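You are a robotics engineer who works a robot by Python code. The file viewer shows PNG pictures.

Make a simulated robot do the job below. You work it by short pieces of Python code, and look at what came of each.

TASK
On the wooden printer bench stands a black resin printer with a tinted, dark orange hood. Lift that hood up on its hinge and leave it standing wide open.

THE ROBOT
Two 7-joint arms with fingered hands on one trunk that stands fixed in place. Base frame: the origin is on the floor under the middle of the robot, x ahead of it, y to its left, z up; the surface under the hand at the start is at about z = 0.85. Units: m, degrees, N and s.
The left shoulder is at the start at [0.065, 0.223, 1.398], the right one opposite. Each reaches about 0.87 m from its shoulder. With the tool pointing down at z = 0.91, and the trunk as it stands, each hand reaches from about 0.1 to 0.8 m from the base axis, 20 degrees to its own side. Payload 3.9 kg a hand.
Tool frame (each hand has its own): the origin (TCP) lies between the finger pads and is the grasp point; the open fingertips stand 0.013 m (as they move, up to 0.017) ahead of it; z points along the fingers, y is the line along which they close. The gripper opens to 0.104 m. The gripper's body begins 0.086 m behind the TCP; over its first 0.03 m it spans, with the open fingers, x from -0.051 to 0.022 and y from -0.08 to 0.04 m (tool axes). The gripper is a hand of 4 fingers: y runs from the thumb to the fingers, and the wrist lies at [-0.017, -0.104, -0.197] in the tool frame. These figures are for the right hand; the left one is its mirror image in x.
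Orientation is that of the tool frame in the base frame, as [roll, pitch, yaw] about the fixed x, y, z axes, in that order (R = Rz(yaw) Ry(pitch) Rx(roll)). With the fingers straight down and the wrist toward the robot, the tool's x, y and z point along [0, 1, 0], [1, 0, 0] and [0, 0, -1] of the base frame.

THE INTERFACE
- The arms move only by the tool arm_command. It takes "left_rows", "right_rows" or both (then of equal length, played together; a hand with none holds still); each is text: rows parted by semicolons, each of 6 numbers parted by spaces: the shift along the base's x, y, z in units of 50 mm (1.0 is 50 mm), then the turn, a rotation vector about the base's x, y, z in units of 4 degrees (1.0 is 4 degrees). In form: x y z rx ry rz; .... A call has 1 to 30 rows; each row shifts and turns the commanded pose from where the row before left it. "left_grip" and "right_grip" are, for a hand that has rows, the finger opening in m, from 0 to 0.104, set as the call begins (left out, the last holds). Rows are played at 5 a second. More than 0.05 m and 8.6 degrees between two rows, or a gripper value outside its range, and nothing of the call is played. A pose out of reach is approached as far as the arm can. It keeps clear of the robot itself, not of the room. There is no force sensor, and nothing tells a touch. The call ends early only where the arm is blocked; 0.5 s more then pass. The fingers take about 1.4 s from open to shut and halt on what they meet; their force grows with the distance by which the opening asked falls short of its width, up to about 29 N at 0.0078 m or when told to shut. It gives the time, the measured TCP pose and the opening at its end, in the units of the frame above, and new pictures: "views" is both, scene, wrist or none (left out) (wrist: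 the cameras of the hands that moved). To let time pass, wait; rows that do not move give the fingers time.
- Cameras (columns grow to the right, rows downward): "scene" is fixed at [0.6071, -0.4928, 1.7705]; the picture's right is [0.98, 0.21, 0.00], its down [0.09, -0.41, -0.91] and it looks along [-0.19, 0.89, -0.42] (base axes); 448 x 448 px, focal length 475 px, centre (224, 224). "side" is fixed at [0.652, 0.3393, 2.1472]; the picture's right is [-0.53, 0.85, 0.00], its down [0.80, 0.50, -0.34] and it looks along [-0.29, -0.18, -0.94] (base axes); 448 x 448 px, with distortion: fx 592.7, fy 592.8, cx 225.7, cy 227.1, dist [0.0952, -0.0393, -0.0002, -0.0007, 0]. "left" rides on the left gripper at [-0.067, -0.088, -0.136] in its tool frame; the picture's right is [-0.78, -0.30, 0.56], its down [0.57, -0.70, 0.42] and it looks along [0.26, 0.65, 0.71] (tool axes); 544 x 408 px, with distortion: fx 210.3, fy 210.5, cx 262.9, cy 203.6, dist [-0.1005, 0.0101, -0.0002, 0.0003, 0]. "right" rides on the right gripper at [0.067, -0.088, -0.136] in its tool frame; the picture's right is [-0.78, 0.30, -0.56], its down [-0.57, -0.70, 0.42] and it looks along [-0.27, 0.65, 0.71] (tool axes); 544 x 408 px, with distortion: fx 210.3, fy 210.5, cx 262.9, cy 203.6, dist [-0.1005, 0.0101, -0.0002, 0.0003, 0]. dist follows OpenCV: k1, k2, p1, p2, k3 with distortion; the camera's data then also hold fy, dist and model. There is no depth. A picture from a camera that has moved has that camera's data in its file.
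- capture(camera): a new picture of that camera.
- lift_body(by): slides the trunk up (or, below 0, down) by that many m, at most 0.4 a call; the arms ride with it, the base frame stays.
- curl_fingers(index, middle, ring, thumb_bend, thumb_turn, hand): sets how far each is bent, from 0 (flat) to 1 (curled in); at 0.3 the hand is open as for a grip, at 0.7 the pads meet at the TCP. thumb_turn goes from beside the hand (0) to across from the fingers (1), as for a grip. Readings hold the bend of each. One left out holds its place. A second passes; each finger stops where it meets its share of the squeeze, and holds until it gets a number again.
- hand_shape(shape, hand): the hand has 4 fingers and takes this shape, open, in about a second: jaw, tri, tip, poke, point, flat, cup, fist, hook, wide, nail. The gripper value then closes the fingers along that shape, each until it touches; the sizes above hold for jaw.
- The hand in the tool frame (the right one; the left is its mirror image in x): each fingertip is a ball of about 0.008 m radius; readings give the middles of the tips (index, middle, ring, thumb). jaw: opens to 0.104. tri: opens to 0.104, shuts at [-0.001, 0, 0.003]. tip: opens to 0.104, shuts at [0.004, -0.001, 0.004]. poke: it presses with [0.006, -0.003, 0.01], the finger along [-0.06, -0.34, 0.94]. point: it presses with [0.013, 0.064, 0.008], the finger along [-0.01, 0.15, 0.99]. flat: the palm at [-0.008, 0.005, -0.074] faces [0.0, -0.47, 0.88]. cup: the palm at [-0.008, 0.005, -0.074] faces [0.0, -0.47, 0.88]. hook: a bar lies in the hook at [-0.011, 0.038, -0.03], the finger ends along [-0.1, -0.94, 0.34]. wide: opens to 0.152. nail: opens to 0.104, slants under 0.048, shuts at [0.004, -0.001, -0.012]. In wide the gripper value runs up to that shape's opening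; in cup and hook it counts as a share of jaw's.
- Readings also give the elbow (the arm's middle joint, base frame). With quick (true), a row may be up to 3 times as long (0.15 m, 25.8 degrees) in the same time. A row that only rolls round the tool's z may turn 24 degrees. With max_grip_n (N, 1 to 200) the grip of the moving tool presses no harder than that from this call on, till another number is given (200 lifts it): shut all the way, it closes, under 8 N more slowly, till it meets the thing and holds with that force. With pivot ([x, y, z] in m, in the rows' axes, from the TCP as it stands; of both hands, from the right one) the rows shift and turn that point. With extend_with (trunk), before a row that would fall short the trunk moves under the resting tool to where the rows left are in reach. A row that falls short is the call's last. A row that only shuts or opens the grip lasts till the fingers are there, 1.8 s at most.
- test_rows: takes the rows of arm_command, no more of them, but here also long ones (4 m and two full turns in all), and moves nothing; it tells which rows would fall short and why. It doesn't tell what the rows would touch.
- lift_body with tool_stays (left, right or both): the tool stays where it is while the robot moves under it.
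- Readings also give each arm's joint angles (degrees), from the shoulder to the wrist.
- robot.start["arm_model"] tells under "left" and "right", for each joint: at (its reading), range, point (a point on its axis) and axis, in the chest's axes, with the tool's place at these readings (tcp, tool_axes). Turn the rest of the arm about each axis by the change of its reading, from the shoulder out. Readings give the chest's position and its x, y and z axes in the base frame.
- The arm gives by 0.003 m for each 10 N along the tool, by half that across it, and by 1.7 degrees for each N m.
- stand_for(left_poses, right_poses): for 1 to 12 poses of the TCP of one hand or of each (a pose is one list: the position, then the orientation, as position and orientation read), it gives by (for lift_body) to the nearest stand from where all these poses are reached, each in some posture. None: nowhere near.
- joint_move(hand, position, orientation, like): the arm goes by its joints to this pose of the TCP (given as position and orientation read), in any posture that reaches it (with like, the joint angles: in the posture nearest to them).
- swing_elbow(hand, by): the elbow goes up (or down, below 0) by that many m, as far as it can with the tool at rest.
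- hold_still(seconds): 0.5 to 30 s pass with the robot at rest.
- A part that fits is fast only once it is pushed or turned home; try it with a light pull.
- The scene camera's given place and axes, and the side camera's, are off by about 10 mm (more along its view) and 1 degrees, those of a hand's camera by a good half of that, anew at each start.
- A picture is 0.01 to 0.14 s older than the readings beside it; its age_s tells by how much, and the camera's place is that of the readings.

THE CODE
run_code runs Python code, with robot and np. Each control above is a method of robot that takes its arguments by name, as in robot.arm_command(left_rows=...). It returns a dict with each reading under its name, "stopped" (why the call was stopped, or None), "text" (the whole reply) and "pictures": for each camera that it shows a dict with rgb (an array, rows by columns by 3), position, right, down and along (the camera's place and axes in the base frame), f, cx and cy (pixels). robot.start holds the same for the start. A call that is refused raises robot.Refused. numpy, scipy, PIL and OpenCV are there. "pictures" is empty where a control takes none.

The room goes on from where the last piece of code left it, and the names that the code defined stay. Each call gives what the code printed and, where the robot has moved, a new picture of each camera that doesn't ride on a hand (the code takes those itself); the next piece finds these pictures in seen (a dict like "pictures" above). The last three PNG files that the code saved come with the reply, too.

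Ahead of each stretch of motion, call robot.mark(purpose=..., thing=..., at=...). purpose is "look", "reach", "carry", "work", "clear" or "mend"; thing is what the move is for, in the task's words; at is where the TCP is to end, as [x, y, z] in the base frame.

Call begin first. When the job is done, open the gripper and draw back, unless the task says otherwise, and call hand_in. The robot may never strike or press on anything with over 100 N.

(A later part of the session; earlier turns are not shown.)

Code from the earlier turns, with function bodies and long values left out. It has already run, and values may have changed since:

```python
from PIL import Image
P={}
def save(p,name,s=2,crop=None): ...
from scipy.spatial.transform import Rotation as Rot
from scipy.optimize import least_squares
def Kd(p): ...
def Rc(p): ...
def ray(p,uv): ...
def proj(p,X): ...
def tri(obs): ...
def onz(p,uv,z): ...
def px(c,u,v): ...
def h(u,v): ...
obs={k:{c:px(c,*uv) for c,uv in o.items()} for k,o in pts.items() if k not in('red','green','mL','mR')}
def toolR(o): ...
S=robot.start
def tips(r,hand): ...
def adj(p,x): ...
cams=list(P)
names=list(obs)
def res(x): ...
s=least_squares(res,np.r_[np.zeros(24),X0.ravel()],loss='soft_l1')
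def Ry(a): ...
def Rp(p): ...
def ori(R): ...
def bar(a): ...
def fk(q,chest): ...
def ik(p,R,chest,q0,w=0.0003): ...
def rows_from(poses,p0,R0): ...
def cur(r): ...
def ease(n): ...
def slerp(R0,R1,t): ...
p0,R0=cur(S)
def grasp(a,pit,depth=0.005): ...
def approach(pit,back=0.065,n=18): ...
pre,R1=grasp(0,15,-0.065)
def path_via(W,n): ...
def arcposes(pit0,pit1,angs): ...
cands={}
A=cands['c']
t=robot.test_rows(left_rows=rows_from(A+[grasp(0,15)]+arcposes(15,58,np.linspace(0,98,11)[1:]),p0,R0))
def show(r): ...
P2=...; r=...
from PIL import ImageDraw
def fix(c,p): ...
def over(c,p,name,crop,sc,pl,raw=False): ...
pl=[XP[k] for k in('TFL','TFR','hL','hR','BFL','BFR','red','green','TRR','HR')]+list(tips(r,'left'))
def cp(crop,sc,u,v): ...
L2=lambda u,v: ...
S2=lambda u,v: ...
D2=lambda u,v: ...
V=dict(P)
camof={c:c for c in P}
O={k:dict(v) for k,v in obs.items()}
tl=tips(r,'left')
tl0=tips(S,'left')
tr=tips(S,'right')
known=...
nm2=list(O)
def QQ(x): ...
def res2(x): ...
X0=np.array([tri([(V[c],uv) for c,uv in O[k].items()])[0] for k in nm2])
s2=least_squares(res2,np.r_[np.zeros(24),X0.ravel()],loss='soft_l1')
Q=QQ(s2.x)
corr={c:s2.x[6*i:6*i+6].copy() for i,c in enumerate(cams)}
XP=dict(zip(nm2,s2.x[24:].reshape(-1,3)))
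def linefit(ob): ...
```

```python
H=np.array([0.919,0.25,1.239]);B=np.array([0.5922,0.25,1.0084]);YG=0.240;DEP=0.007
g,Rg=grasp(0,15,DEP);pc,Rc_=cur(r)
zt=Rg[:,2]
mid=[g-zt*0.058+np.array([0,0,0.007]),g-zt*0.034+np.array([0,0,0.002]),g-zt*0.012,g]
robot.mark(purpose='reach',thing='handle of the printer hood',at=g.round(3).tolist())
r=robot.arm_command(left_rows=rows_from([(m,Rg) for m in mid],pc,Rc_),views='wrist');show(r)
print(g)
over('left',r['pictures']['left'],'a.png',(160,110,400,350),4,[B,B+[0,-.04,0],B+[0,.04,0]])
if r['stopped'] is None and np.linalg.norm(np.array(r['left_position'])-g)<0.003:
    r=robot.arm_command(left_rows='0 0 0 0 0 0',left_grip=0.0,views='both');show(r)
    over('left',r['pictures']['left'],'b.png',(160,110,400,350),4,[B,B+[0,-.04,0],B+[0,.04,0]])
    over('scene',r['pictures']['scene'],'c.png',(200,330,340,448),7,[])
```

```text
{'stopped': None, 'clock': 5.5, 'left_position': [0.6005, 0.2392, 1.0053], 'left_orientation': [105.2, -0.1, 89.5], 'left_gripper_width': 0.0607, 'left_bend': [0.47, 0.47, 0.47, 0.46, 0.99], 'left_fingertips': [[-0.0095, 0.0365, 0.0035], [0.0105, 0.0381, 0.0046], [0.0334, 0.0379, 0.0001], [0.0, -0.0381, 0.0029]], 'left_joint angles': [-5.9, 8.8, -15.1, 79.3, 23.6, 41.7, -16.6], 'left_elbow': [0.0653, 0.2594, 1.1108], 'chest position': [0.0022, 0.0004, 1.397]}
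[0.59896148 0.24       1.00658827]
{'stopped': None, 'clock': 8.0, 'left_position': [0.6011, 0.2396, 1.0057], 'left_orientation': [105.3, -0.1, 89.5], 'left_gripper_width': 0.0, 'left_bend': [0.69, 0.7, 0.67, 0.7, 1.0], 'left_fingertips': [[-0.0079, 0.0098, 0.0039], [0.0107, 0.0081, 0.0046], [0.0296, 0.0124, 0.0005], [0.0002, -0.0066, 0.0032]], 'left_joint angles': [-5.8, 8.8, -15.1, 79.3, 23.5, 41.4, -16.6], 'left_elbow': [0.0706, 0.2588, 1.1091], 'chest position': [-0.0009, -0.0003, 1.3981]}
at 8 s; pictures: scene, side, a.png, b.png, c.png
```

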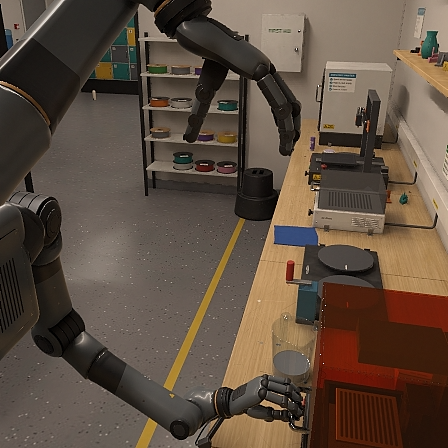

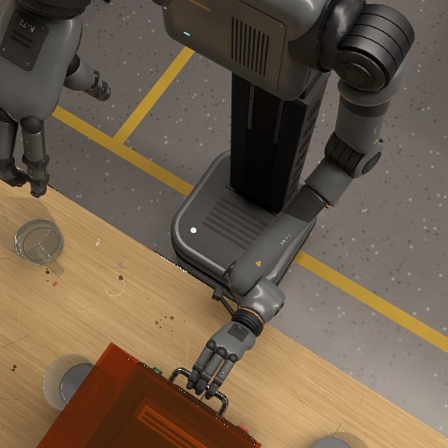

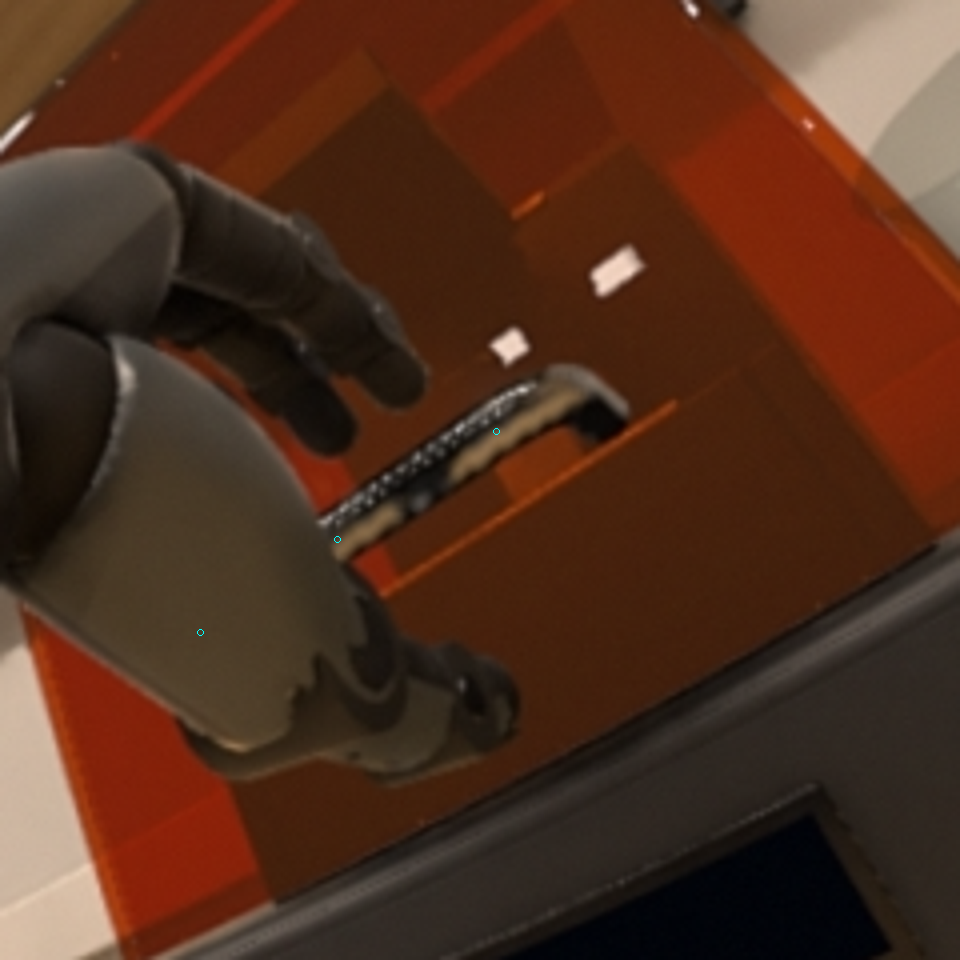

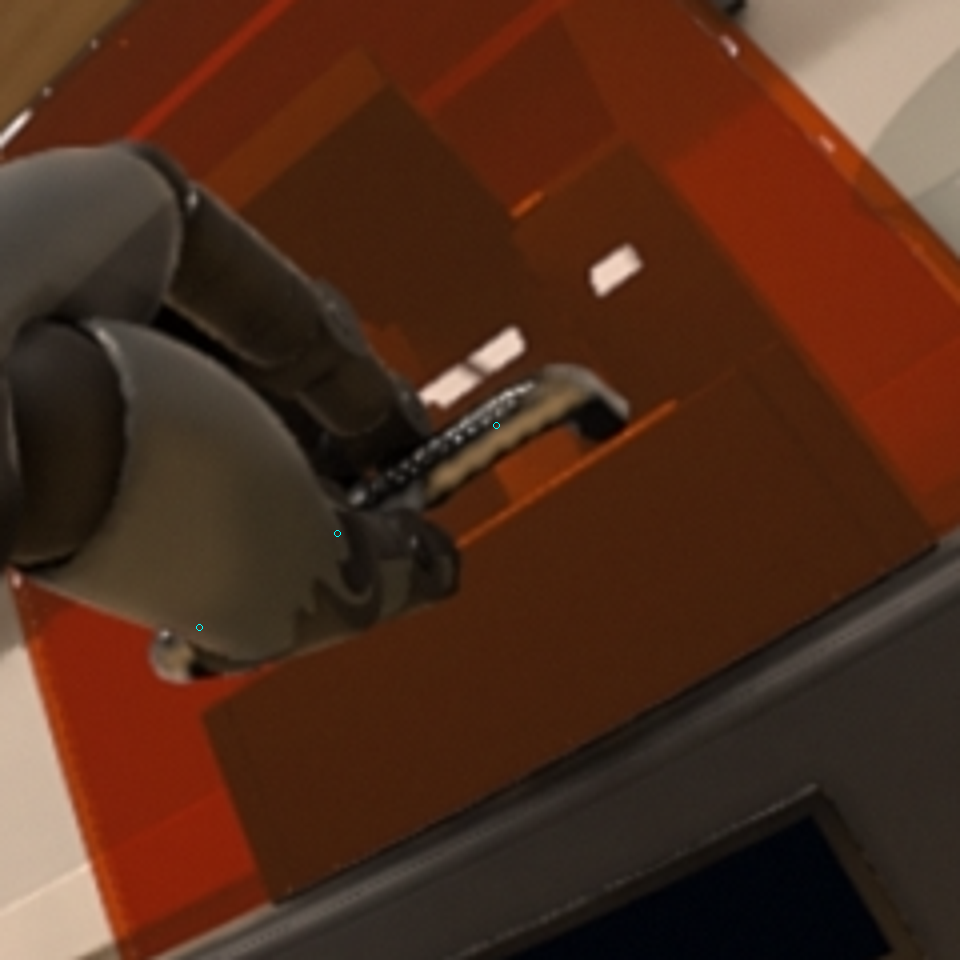

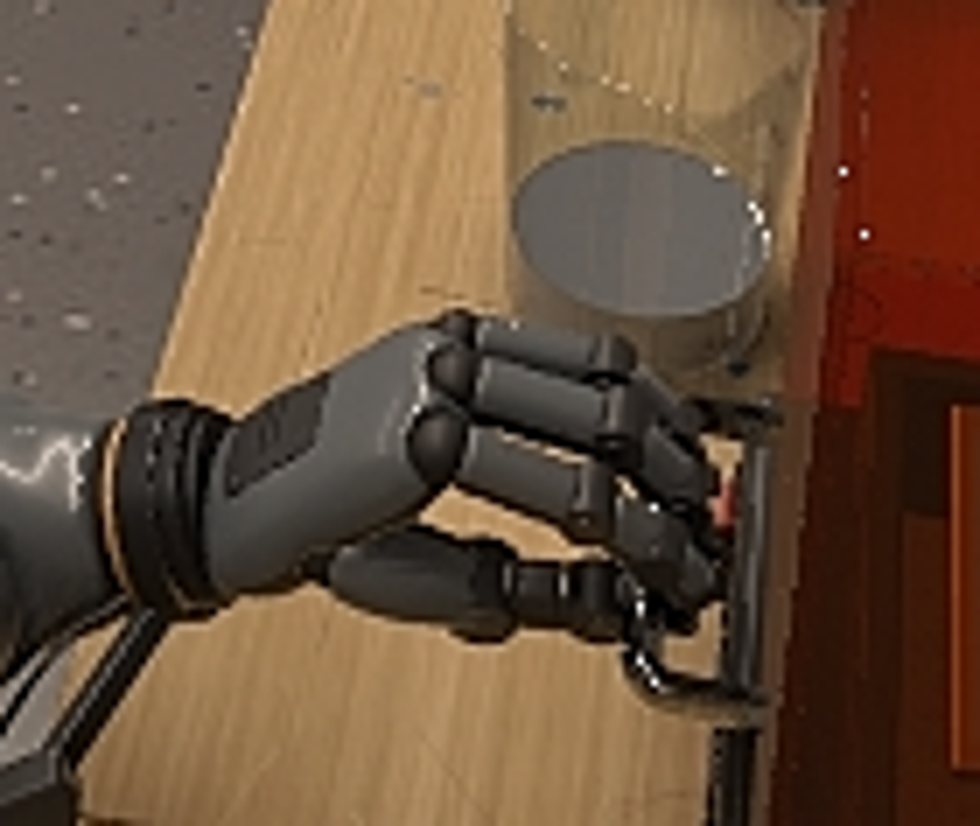

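```python
DEP=0.009;YG=0.2395
cmd=grasp(0,15,DEP);print(cmd[0])
def pitf(a): # hand turns with the hood, then levels off at 58 deg
    return float(np.interp(a,[0,33,38,43,48,55,200],[15,48,52,55,57,58,58]))
angs=55*ease(15)
st=[grasp(a,pitf(a),DEP) for a in angs]
rest=[grasp(a,pitf(a),DEP) for a in np.arange(60,101,5)]
t=robot.test_rows(left_rows=rows_from(st+rest,*cmd));print(t['text'])
ok=t['text'].startswith('every') or all(int(k)>20 for k in (t['left hand would fall short'] if isinstance(t['left hand would fall short'],list) else [0]))
print(ok,t['left hand would fall short'])
if ok:
    robot.mark(purpose='work',thing='printer hood',at=st[-1][0].round(3).tolist())
    r=robot.arm_command(left_rows=rows_from(st,*cmd),views='both');show(r);cmd=st[-1];print(cmd[0])
    P3={c:robot.capture(camera=c)['pictures'][c] for c in P}
    b=bar(55)
    over('left',P3['left'],'a.png',(160,110,400,350),4,[b,b+[0,-.04,0],b+[0,.04,0]])
    def hood(a): return [H+Ry(a)@(np.array([x,y,z])-H) for x,y,z in[(.63,.383,1.241),(.63,.117,1.241),(.63,.383,.965),(.63,.117,.965),(.911,.383,1.241),(.911,.117,1.241),(.911,.383,.965),(.911,.117,.965),(.5922,.3,1.0084),(.5922,.2,1.0084)]]
    over('right',P3['right'],'b.png',(0,0,300,300),3,hood(55))
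    over('scene',P3['scene'],'c.png',(200,150,448,448),4,hood(55))
```

```text
[0.60089333 0.2395     1.00607063]
every row is in reach
left fingertips at the last pose, as now bent (base frame): [[0.761, 0.231, 1.595], [0.76, 0.25, 1.594], [0.762, 0.269, 1.6], [0.747, 0.239, 1.587]]
Traceback (most recent call last):
  File "code15", line 10, in <module>
    print(ok,t['left hand would fall short'])
             ~^^^^^^^^^^^^^^^^^^^^^^^^^^^^^^
KeyError: 'left hand would fall short'
at 8 s; pictures: scene, side
```

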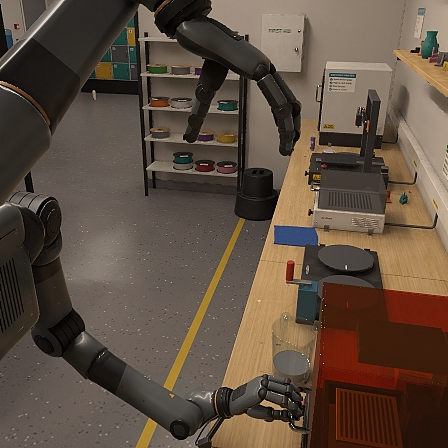

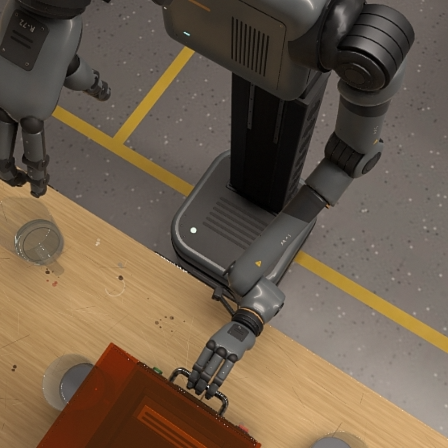

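```python
def hood(a): return [H+Ry(a)@(np.array([x,y,z])-H) for x,y,z in[(.63,.383,1.241),(.63,.117,1.241),(.63,.383,.965),(.63,.117,.965),(.911,.383,1.241),(.911,.117,1.241),(.911,.383,.965),(.911,.117,.965),(.5922,.3,1.0084),(.5922,.2,1.0084)]]
def look(a):
    global P3
    P3={c:robot.capture(camera=c)['pictures'][c] for c in P}
    b=bar(a)
    over('left',P3['left'],'a.png',(120,60,544,408),3,[b,b+[0,-.04,0],b+[0,.04,0]]+hood(a))
    over('right',P3['right'],'b.png',(0,0,330,300),3,hood(a))
    over('scene',P3['scene'],'c.png',(200,60,448,448),3,hood(a))
robot.mark(purpose='work',thing='printer hood',at=st[-1][0].round(3).tolist())
r=robot.arm_command(left_rows=rows_from(st,*cmd));show(r);cmd=st[-1];print(cmd[0])
look(55)
```

```text
{'stopped': None, 'clock': 11.6, 'left_position': [0.5511, 0.2393, 1.3607], 'left_orientation': [148.9, 0.5, 89.5], 'left_gripper_width': 0.0, 'left_bend': [0.7, 0.71, 0.7, 0.72, 1.0], 'left_fingertips': [[-0.0066, 0.007, 0.0029], [0.0112, 0.0038, 0.0029], [0.0301, 0.009, -0.0011], [0.0002, -0.0025, 0.0006]], 'left_joint angles': [25.2, 11.9, 0.4, 139.0, 3.3, -95.1, 12.6], 'left_elbow': [0.227, 0.2694, 1.1516], 'chest position': [0.0047, -0.0014, 1.3965]}
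[0.54742803 0.2395     1.36679973]
at 12 s; pictures: scene, side, a.png, b.png, c.png
```

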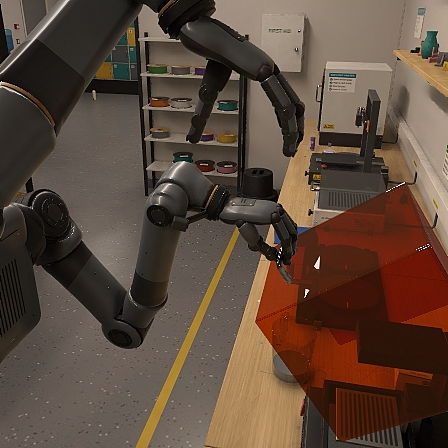

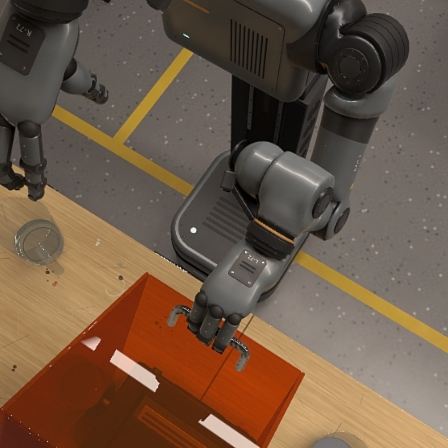

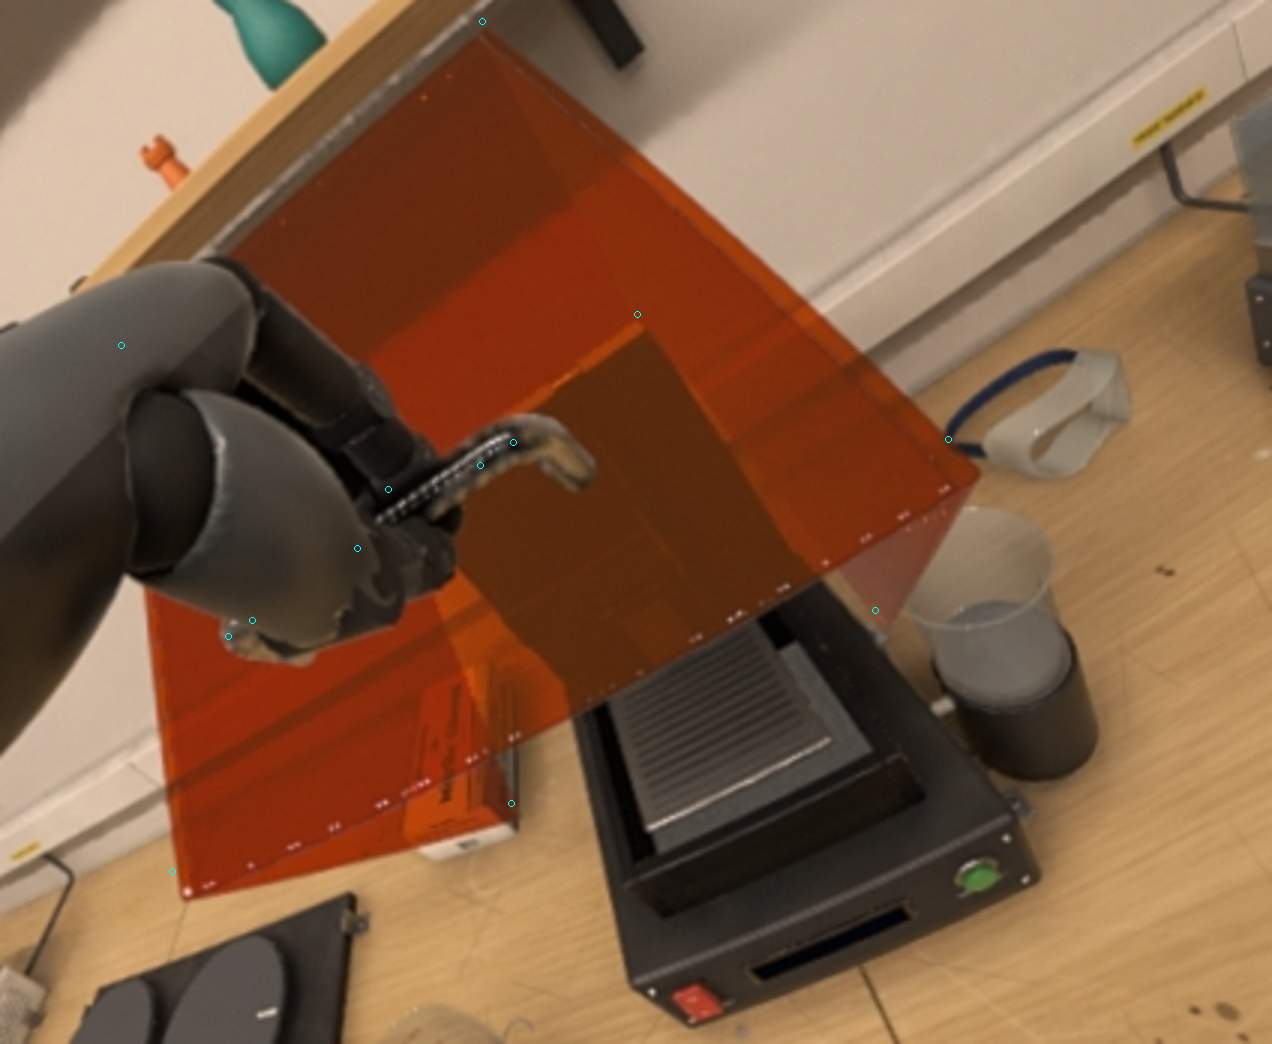

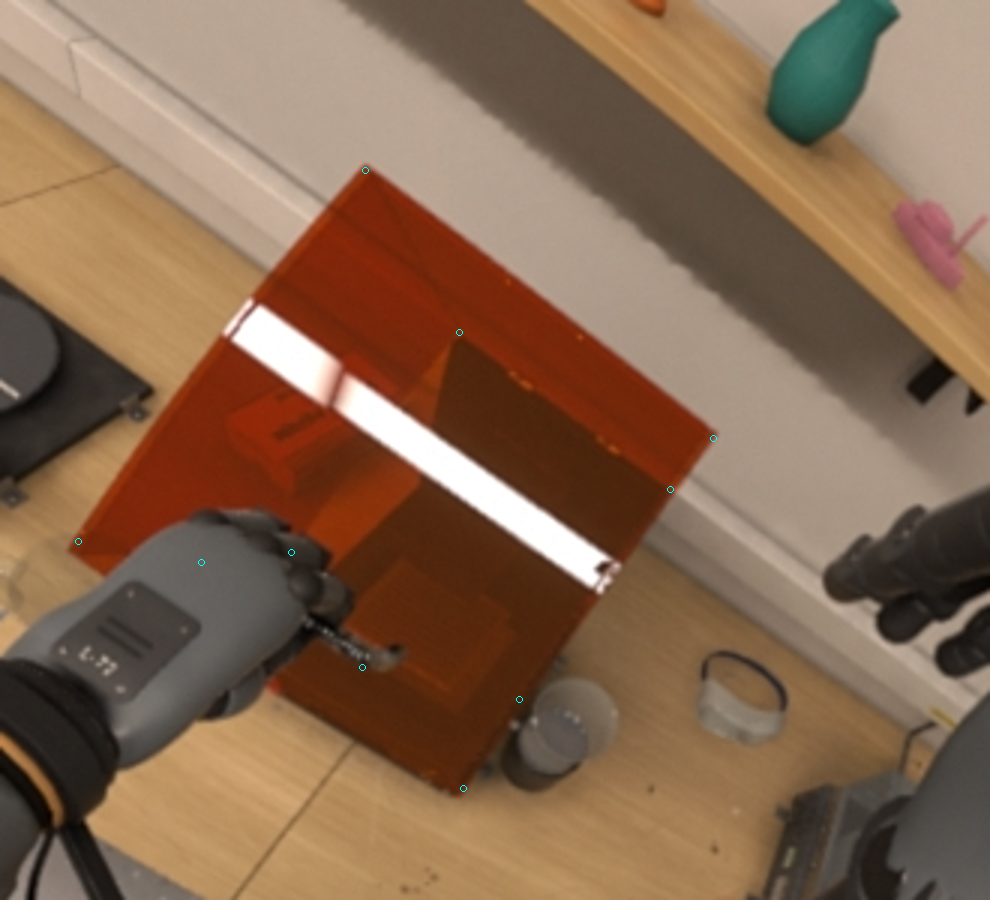

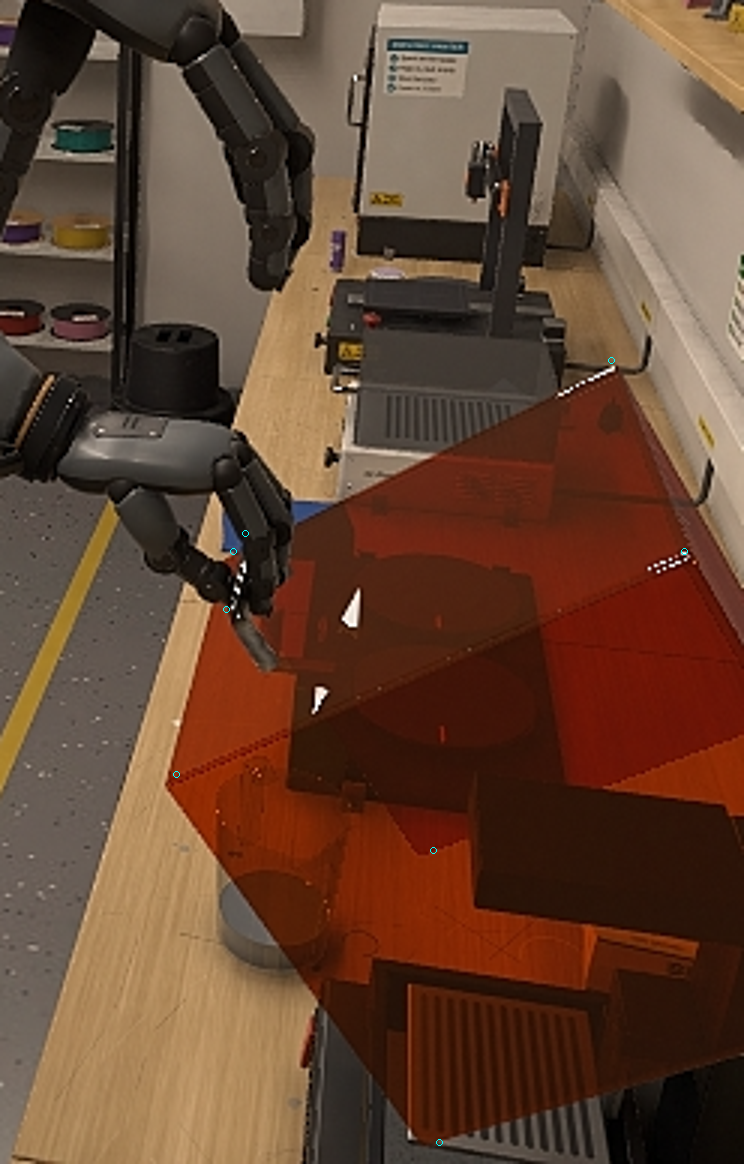

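```python
Q3={c:fix(c,P3[c]) for c in P3}
l3=lambda u,v:cp((120,60),3,u,v);r3=lambda u,v:cp((0,0),3,u,v);s3=lambda u,v:cp((200,60),3,u,v)
o3={'TFR':dict(left=l3(483,33),right=r3(718,437),scene=s3(690,557)),
'TFL':dict(right=r3(366,163),scene=s3(616,368)),
'BFR':dict(left=l3(980,478),right=r3(459,797),scene=s3(166,783),side=np.array([147,273.])),
'BFL':dict(left=l3(183,899),right=r3(68,548),side=np.array([304,374.])),
'BRR':dict(left=l3(888,628),scene=s3(432,1147)),
'TRR':dict(left=l3(645,328),right=r3(672,490)),
'HR':dict(left=l3(567,382),right=r3(608,443))}
X3={}
for k,o in o3.items():
    X3[k],e=tri([(Q3[c],uv) for c,uv in o.items()]);print(k,X3[k].round(4),e)
pm,Rm=cur(r);bnow=pm-Rm[:,2]*DEP;print('bar',bnow)
a0=np.array([XP['TFR'],XP['TFL'],B])[:,[0,2]];a1=np.array([X3['TFR'],X3['TFL'],bnow])[:,[0,2]]
def f(z):
    c,s_=np.cos(np.radians(z[2])),np.sin(np.radians(z[2]));M=np.array([[c,s_],[-s_,c]])
    return (((a0-z[:2])@M.T+z[:2]-a1)*np.array([[1],[1],[2]])).ravel()
z=least_squares(f,[.919,1.239,55]);print(z.x,z.fun.round(4))
d=(X3['TFR']+X3['TFL']-X3['BFR']-X3['BFL'])/2;print('angle from the front face',np.degrees(np.arctan2(d[0],d[2])),np.linalg.norm(d))
rr=robot.capture(camera='right');print({k:rr[k] for k in rr if k.startswith('right') or k.startswith('chest')})
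```

```text
TFR [0.7591 0.1173 1.4742] [[0.6, -1.5], [-1.3, -0.0], [1.1, 0.1]]
TFL [0.7606 0.3887 1.4733] [[-0.5, 1.7], [1.1, -1.3]]
BFR [0.5234 0.1173 1.3107] [[-2.2, -1.1], [-0.9, 0.3], [0.2, 0.7], [-0.5, -0.6]]
BFL [0.5236 0.385  1.3116] [[-1.3, -0.6], [1.0, 1.2], [0.8, 0.8]]
BRR [0.6847 0.1179 1.08  ] [[-1.2, -0.7], [-1.0, 0.8]]
TRR [0.9388 0.1153 1.2239] [[0.0, 0.0], [-0.0, -0.0]]
HR [0.9346 0.1992 1.2266] [[-0.8, 0.4], [0.5, 0.5]]
bar [0.54645196 0.23940782 1.36840611]
[ 0.91928646  1.23228755 54.52862389] [-0.0002 -0.0012 -0.0025 -0.0002  0.0014  0.0007]
angle from the front face 55.472739917991056 0.2868905564080448
{}
at 12 s; pictures: none, as the robot has not moved
```

```python
H=np.array([0.9193,0.25,1.2325])
print(grasp(54.7,58,DEP)[0],pm,cmd[0])
angs=55+30*ease(9)
st=[]
off=cmd[0]-grasp(55,58,DEP)[0]
for i,a in enumerate(angs):
    p,R=grasp(a,58+4*(a-55)/30,DEP);st.append((p+off*max(0,1-(i+1)/2),R))
rest=[grasp(a,62,DEP) for a in np.arange(88,107,3)]
t=robot.test_rows(left_rows=rows_from(st+rest,*cmd));print(t['text'])
t=robot.test_rows(left_rows=rows_from(st,*cmd));print(t['text'])
if t['text'].startswith('every'):
    robot.mark(purpose='work',thing='printer hood',at=st[-1][0].round(3).tolist())
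    r=robot.arm_command(left_rows=rows_from(st,*cmd));show(r);cmd=st[-1];print(cmd[0],(np.array(r['left_position'])-cmd[0])@cmd[1])
    look(85)
```

```text
[0.55215561 0.2395     1.36232828] [0.5511 0.2393 1.3607] [0.54742803 0.2395     1.36679973]
every row is in reach
left fingertips at the last pose, as now bent (base frame): [[0.804, 0.232, 1.602], [0.801, 0.25, 1.6], [0.804, 0.269, 1.606], [0.794, 0.239, 1.599]]
every row is in reach
left fingertips at the last pose, as now bent (base frame): [[0.677, 0.232, 1.532], [0.675, 0.25, 1.53], [0.677, 0.269, 1.536], [0.668, 0.239, 1.529]]
{'stopped': None, 'clock': 14.6, 'left_position': [0.6728, 0.2388, 1.5297], 'left_orientation': [152.6, 0.6, 89.5], 'left_gripper_width': 0.0, 'left_bend': [0.71, 0.72, 0.71, 0.72, 1.0], 'left_fingertips': [[-0.007, 0.004, 0.0019], [0.0115, 0.0016, 0.0023], [0.0296, 0.006, -0.0006], [0.0002, -0.0025, 0.0006]], 'left_joint angles': [66.1, 21.6, 4.4, 99.1, 12.4, -100.2, 13.6], 'left_elbow': [0.3611, 0.2702, 1.3322], 'chest position': [0.004, 0.0005, 1.3961]}
[0.67176937 0.2395     1.53087716] [-0.0007      0.00035735  0.00152322]
at 15 s; pictures: scene, side, a.png, b.png, c.png
```

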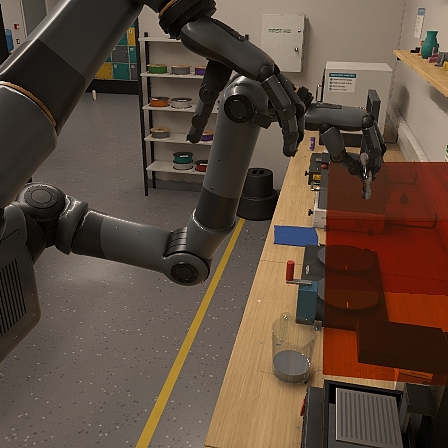

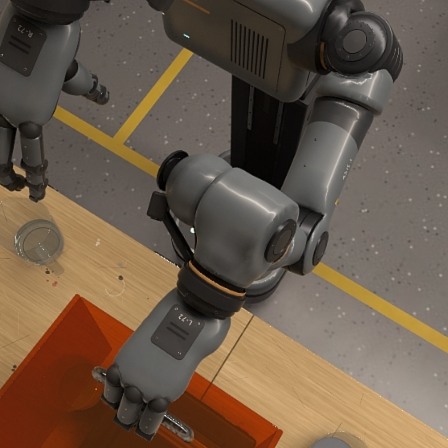

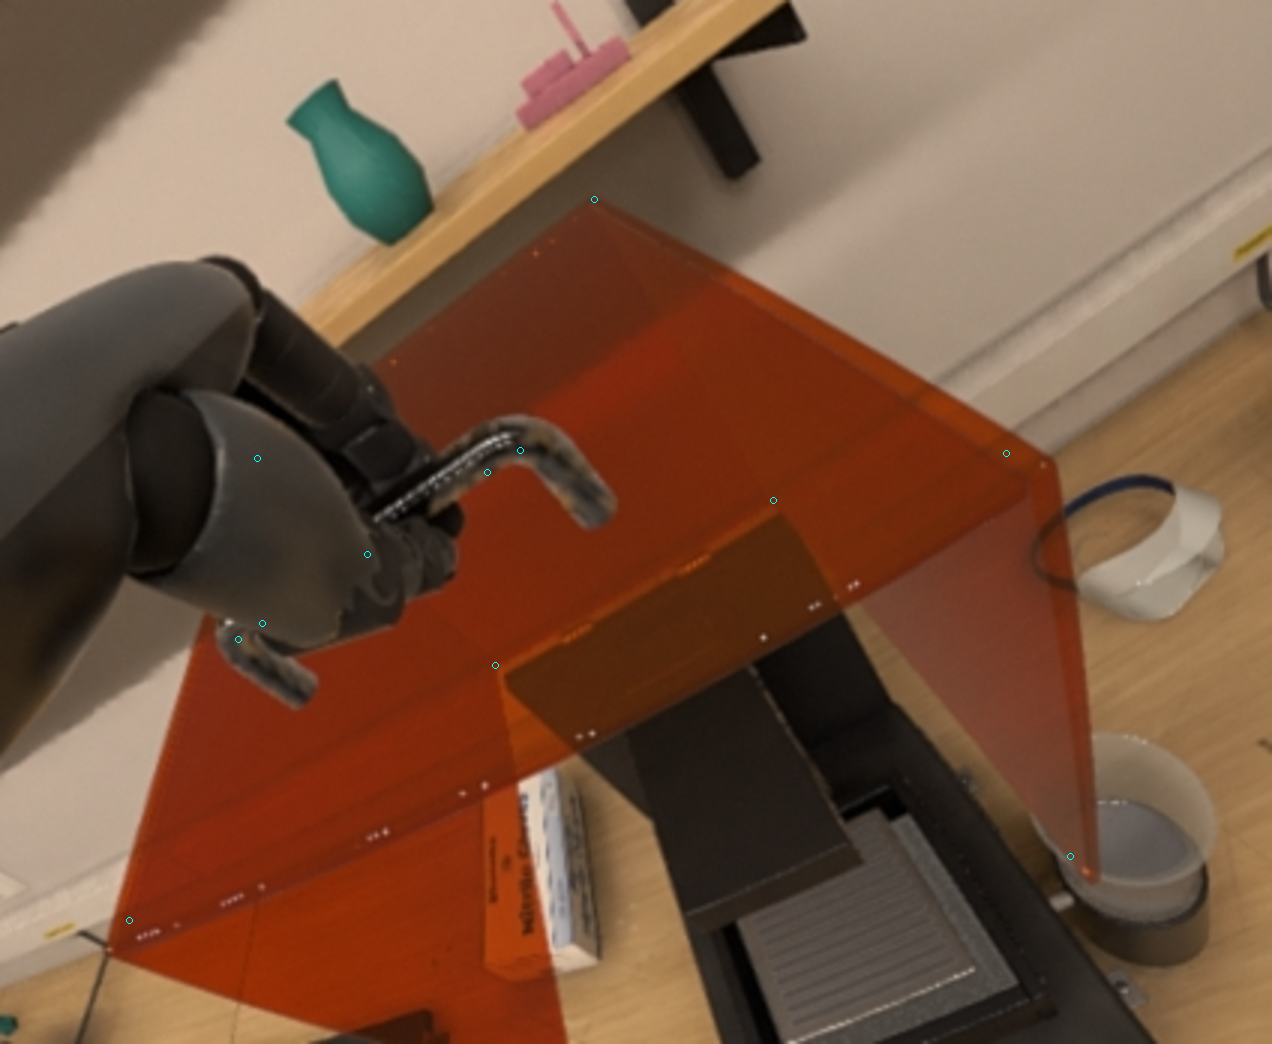

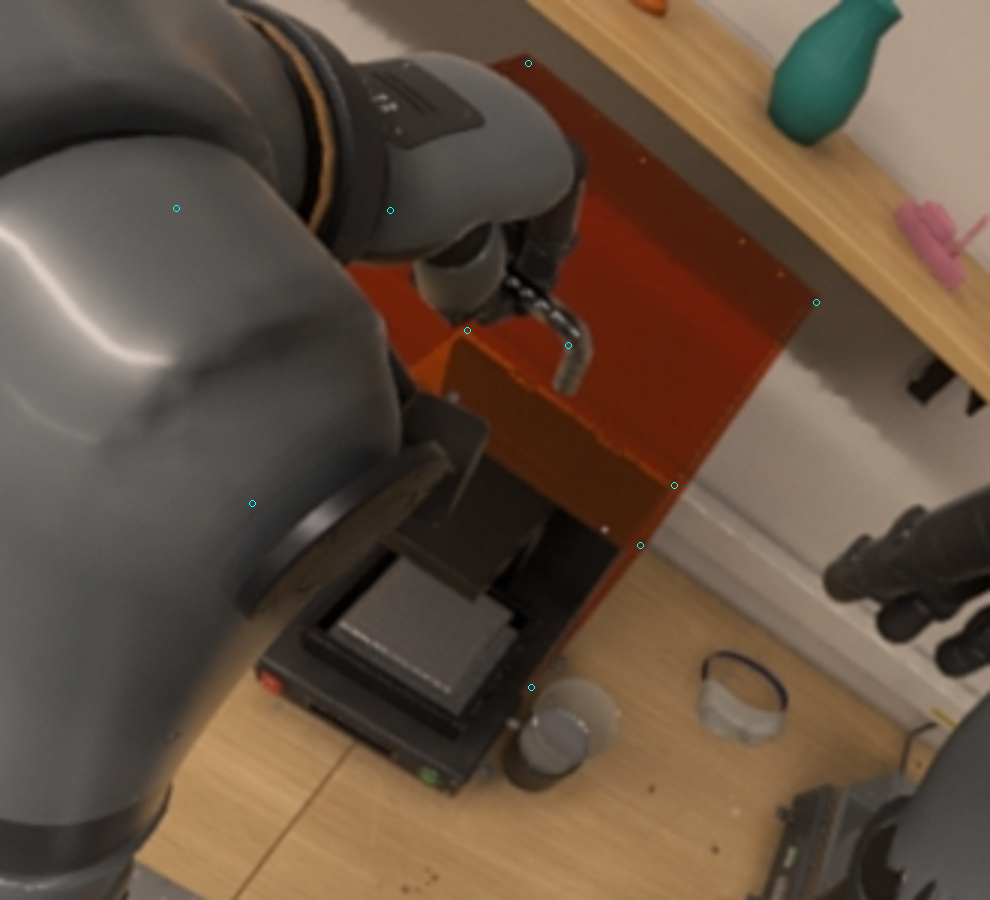

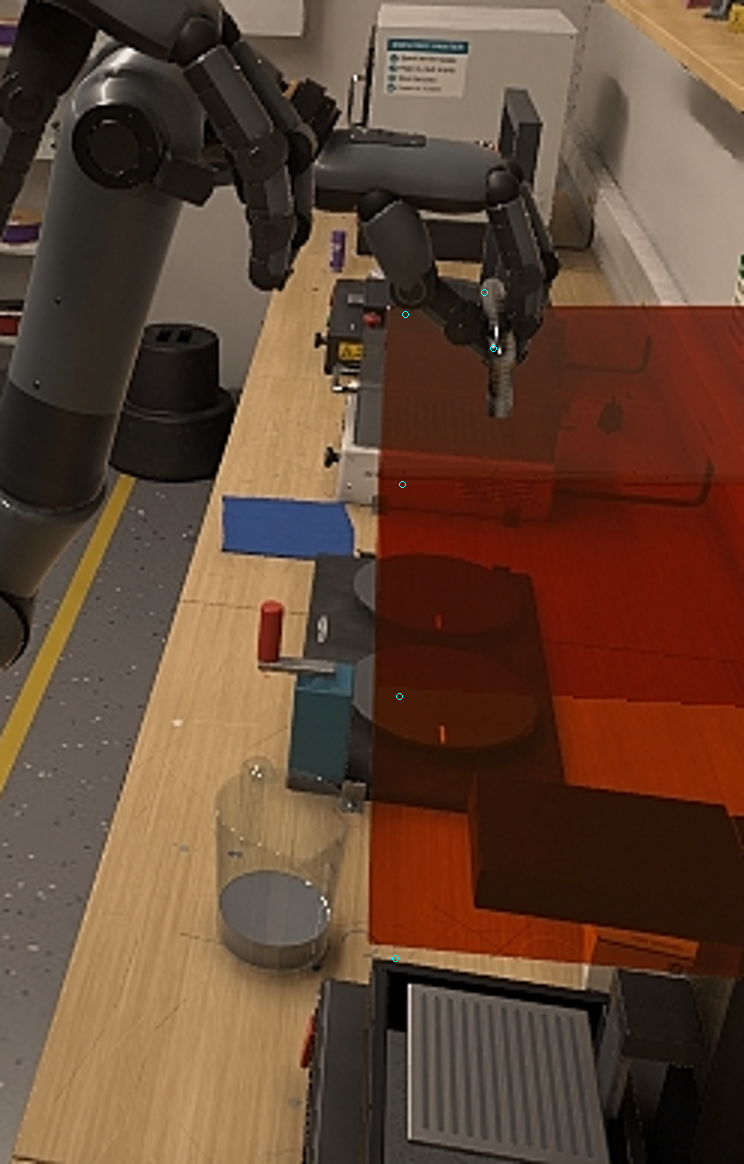

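```python
def tang(a):
    v=bar(a+.01)-bar(a-.01);return v/np.linalg.norm(v)
acur=85
robot.mark(purpose='work',thing='printer hood',at=grasp(100,64,DEP)[0].round(3).tolist())
for seq in([87.5,90],[92.5],[95],[97.5],[100]):
    st=[grasp(a,62+(a-85)*2/15,DEP) for a in seq]
    r=robot.arm_command(left_rows=rows_from(st,*cmd));cmd=st[-1];acur=seq[-1]
    pm,Rm=cur(r);e=pm-cmd[0];lag=-e@tang(acur);th=r['left_fingertips'][3][1]
    print(acur,r['stopped'],'lag',round(lag,4),'err',(e@cmd[1]).round(4),'rot',np.degrees(Rot.from_matrix(Rm@cmd[1].T).as_rotvec()).round(1),r['left_fingertips'],r['left_gripper_width'],r['chest position'])
    if r['stopped'] or lag>0.0025 or th<-0.0055: break
look(acur)
```

```text
90 None lag 0.0001 err [0.001  0.0001 0.0015] rot [-0.2  0.9 -0.6] [[-0.0067, 0.0044, 0.0034], [0.0115, 0.0016, 0.0023], [0.0296, 0.006, -0.0006], [0.0002, -0.0025, 0.0006]] 0.0 [0.0038, 0.0001, 1.3961]
92.5 None lag -0.0009 err [0.0004 0.0011 0.0021] rot [-0.5  0.7 -0.3] [[-0.0067, 0.0044, 0.0034], [0.0115, 0.0016, 0.0023], [0.0296, 0.006, -0.0006], [0.0002, -0.0025, 0.0006]] 0.0 [0.0046, 0.0012, 1.3966]
95 None lag -0.0006 err [-0.0002  0.0007  0.0023] rot [-0.5  0.7 -0.5] [[-0.0067, 0.0044, 0.0034], [0.0115, 0.0016, 0.0023], [0.0296, 0.006, -0.0006], [0.0002, -0.0025, 0.0006]] 0.0 [0.0049, 0.0014, 1.3966]
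97.5 None lag -0.0005 err [-0.0001  0.0005  0.0012] rot [-0.6  0.6 -0.5] [[-0.0074, 0.0055, 0.0032], [0.0115, 0.0016, 0.0023], [0.0296, 0.006, -0.0006], [0.0002, -0.0025, 0.0006]] 0.0 [0.005, 0.0014, 1.3966]
100 None lag 0.0006 err [-0.0011 -0.0006  0.0025] rot [-0.7  0.8 -0.4] [[-0.0074, 0.0055, 0.0032], [0.0115, 0.0016, 0.0023], [0.03, 0.0072, 0.0005], [0.0002, -0.0025, 0.0006]] 0.0 [0.0049, 0.0012, 1.3966]
at 18 s; pictures: scene, side, a.png, b.png, c.png
```

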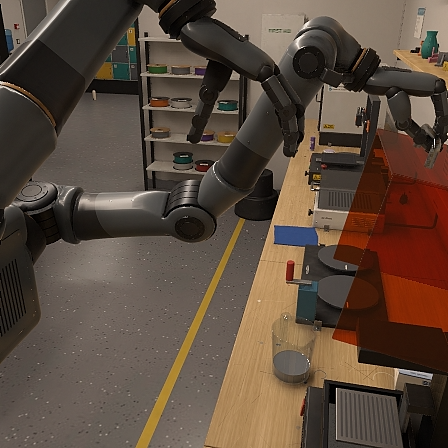

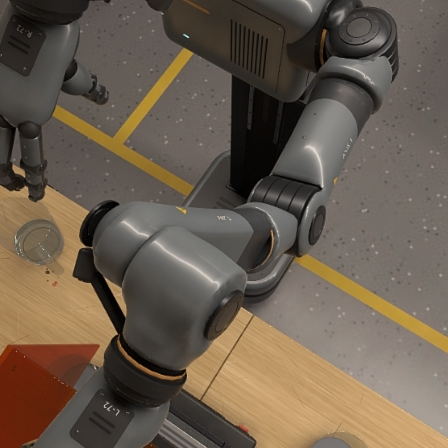

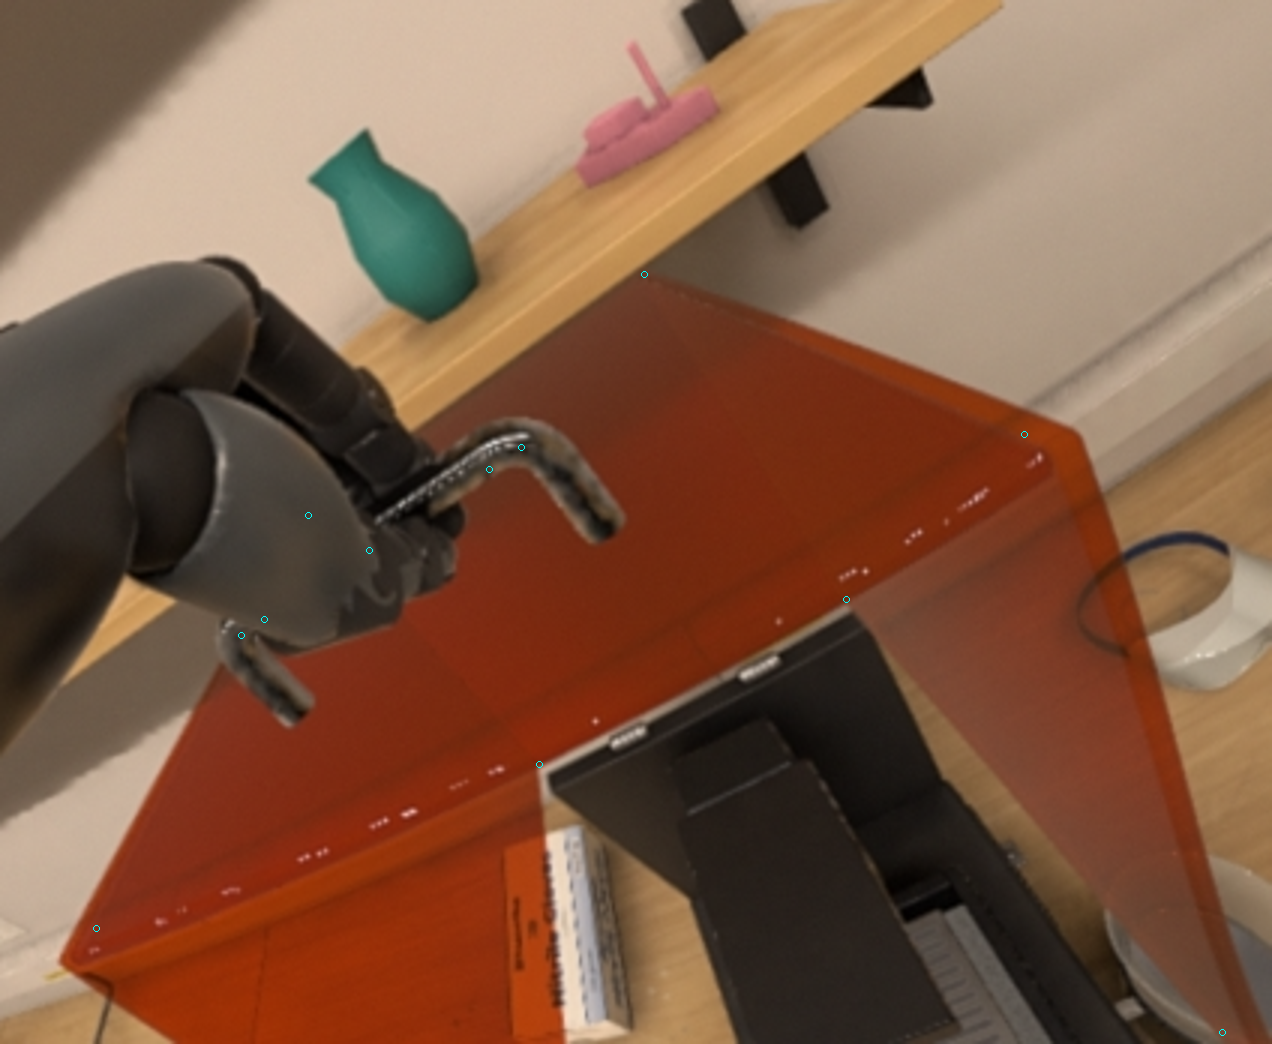

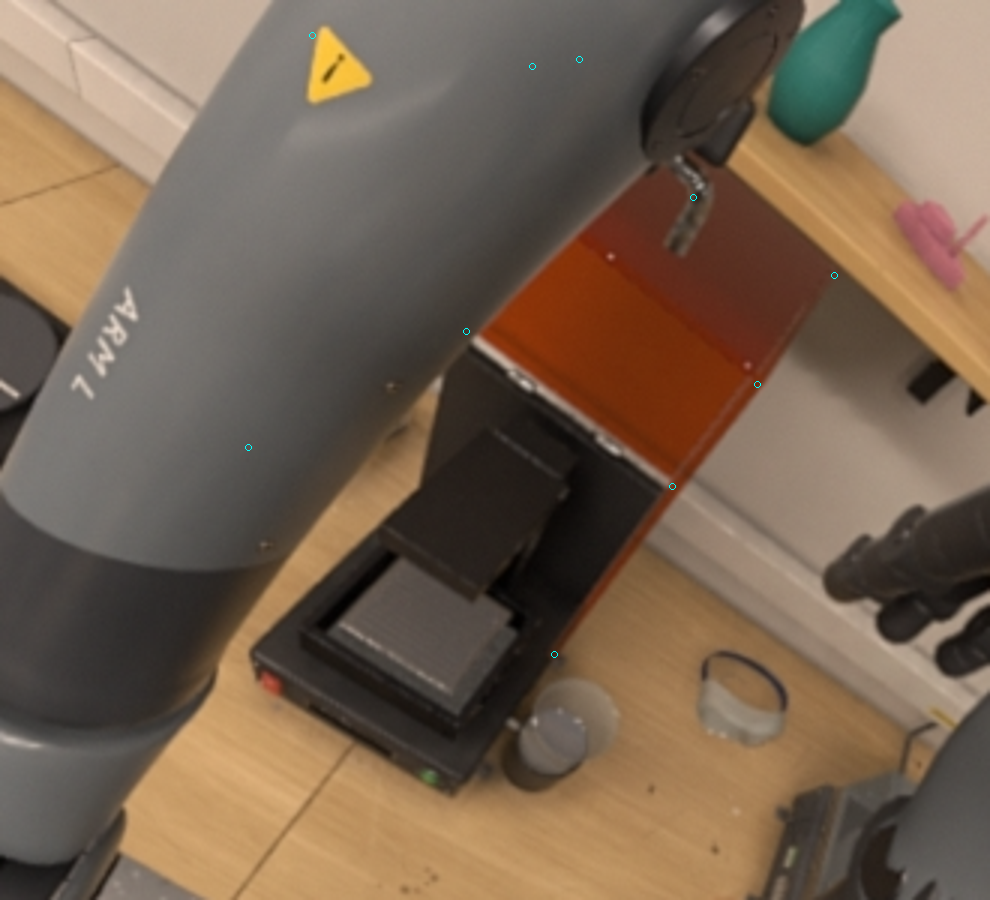

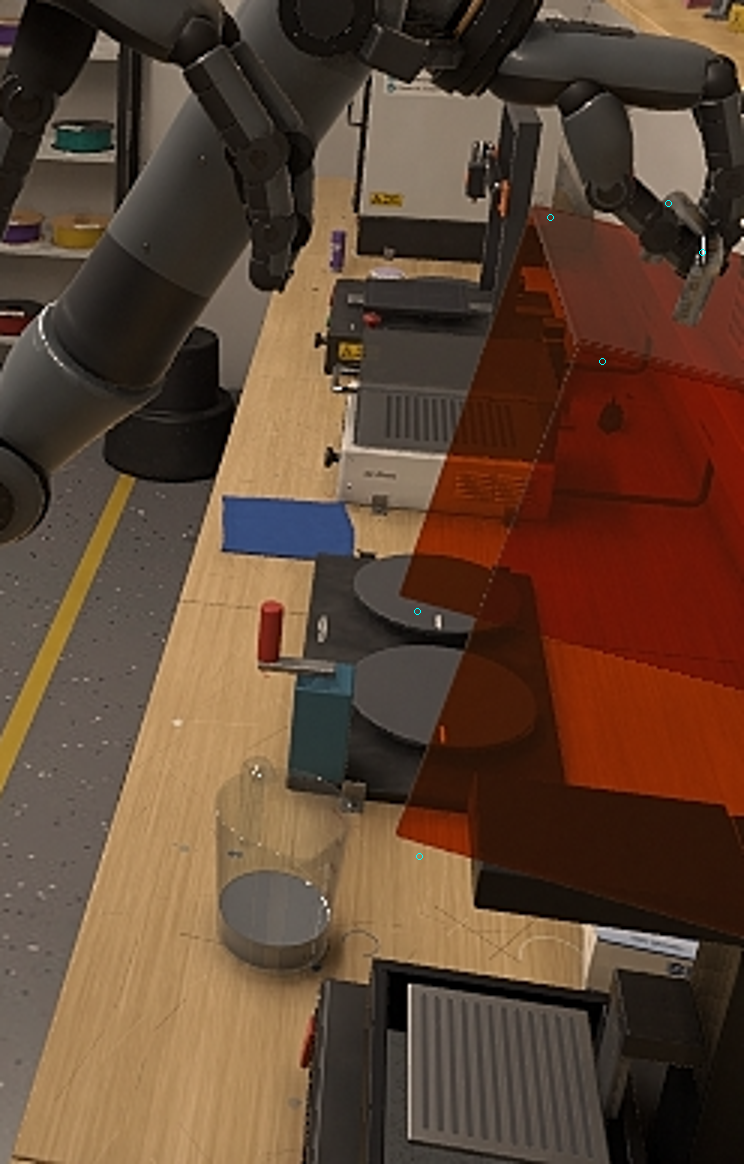

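```python
Q3={c:fix(c,P3[c]) for c in P3}
print(tri([(Q3['left'],l3(1002,6)),(Q['left2'],O['shelfc']['left2']),(Q['right'],O['shelfc']['right'])]))
def edge(ob):
    def f(z):
        a=np.array([z[0],.2,z[1]]);out=[]
        for p,uv in ob:
            n=np.cross(ray(p,uv),[0,1,0]);n/=np.linalg.norm(n);out.append(n@(a-p['position']))
        return out
    z=least_squares(f,[.94,1.54]);return z.x,np.round(z.fun,4)
E,e=edge([(Q3['left'],l3(640,277)),(Q3['left'],l3(850,120)),(Q3['left'],l3(70,683)),(Q['left2'],O['shelfc']['left2']),(Q['right'],O['shelfc']['right']),(Q['right'],h(520,138))]);print(E,e)
for a in(100,102.5,105,107.5,110,112.5,115):
    n=Ry(a)@np.array([-1,0,0]);print(a,'gap hood front to shelf edge',round((np.array([E[0],.25,E[1]])-H)@n-(H[0]-.63),4))
for pit in(64,60):
    print(pit,robot.test_rows(left_rows=rows_from([grasp(a,pit,DEP) for a in(102.5,105,107.5,110)],*cmd))['text'])
show(r)
```

```text
(array([ 0.93504218, -0.08892109,  1.54345735]), [[-2.6, -0.6], [0.5, -1.0], [-1.1, 0.4]])
[0.93416231 1.54074597] [ 0.0049  0.0022  0.0035  0.0003 -0.0055 -0.0053]
100 gap hood front to shelf edge 0.0168
102.5 gap hood front to shelf edge 0.0149
105 gap hood front to shelf edge 0.0123
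107.5 gap hood front to shelf edge 0.0091
110 gap hood front to shelf edge 0.0054
112.5 gap hood front to shelf edge 0.0012
115 gap hood front to shelf edge -0.0037
64 every row is in reach
left fingertips at the last pose, as now bent (base frame): [[0.829, 0.232, 1.609], [0.825, 0.25, 1.608], [0.828, 0.269, 1.611], [0.82, 0.239, 1.606]]
60 every row is in reach
left fingertips at the last pose, as now bent (base frame): [[0.83, 0.232, 1.609], [0.826, 0.25, 1.608], [0.828, 0.269, 1.612], [0.821, 0.239, 1.607]]
{'stopped': None, 'clock': 18.3, 'left_position': [0.7599, 0.2384, 1.5829], 'left_orientation': [154.8, 0.7, 89.6], 'left_gripper_width': 0.0, 'left_bend': [0.71, 0.72, 0.71, 0.73, 1.0], 'left_fingertips': [[-0.0074, 0.0055, 0.0032], [0.0115, 0.0016, 0.0023], [0.03, 0.0072, 0.0005], [0.0002, -0.0025, 0.0006]], 'left_joint angles': [85.1, 25.3, 0.6, 65.3, 15.9, -87.7, 11.5], 'left_elbow': [0.3804, 0.2548, 1.4295], 'chest position': [0.0049, 0.0012, 1.3966]}
at 18 s; pictures: scene, side
```

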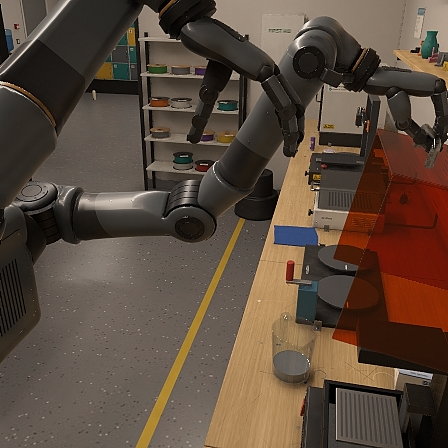

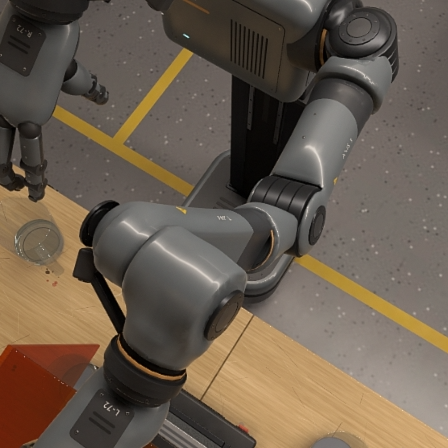

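```python
robot.mark(purpose='work',thing='printer hood',at=grasp(105,65,DEP)[0].round(3).tolist())
for seq in([102.5],[105]):
    st=[grasp(a,62+(a-85)*2/15,DEP) for a in seq]
    r=robot.arm_command(left_rows=rows_from(st,*cmd));cmd=st[-1];acur=seq[-1]
    pm,Rm=cur(r);e=pm-cmd[0];lag=-e@tang(acur);th=r['left_fingertips'][3][1]
    print(acur,r['stopped'],'lag',round(lag,4),'err',(e@cmd[1]).round(4),'rot',np.degrees(Rot.from_matrix(Rm@cmd[1].T).as_rotvec()).round(1),r['left_fingertips'],r['left_gripper_width'],r['chest position'])
    if r['stopped'] or lag>0.0025 or th<-0.0055: break
look(acur)
```

```text
102.5 None lag 0.0044 err [-0.0005 -0.0045  0.0012] rot [-0.7  0.6 -0.5] [[-0.0073, 0.0038, 0.0028], [0.011, 0.0007, 0.002], [0.0298, 0.0037, 0.0], [0.0002, -0.0055, 0.0017]] 0.0 [0.0019, 0.0, 1.3953]
at 19 s; pictures: scene, side, a.png, b.png, c.png
```

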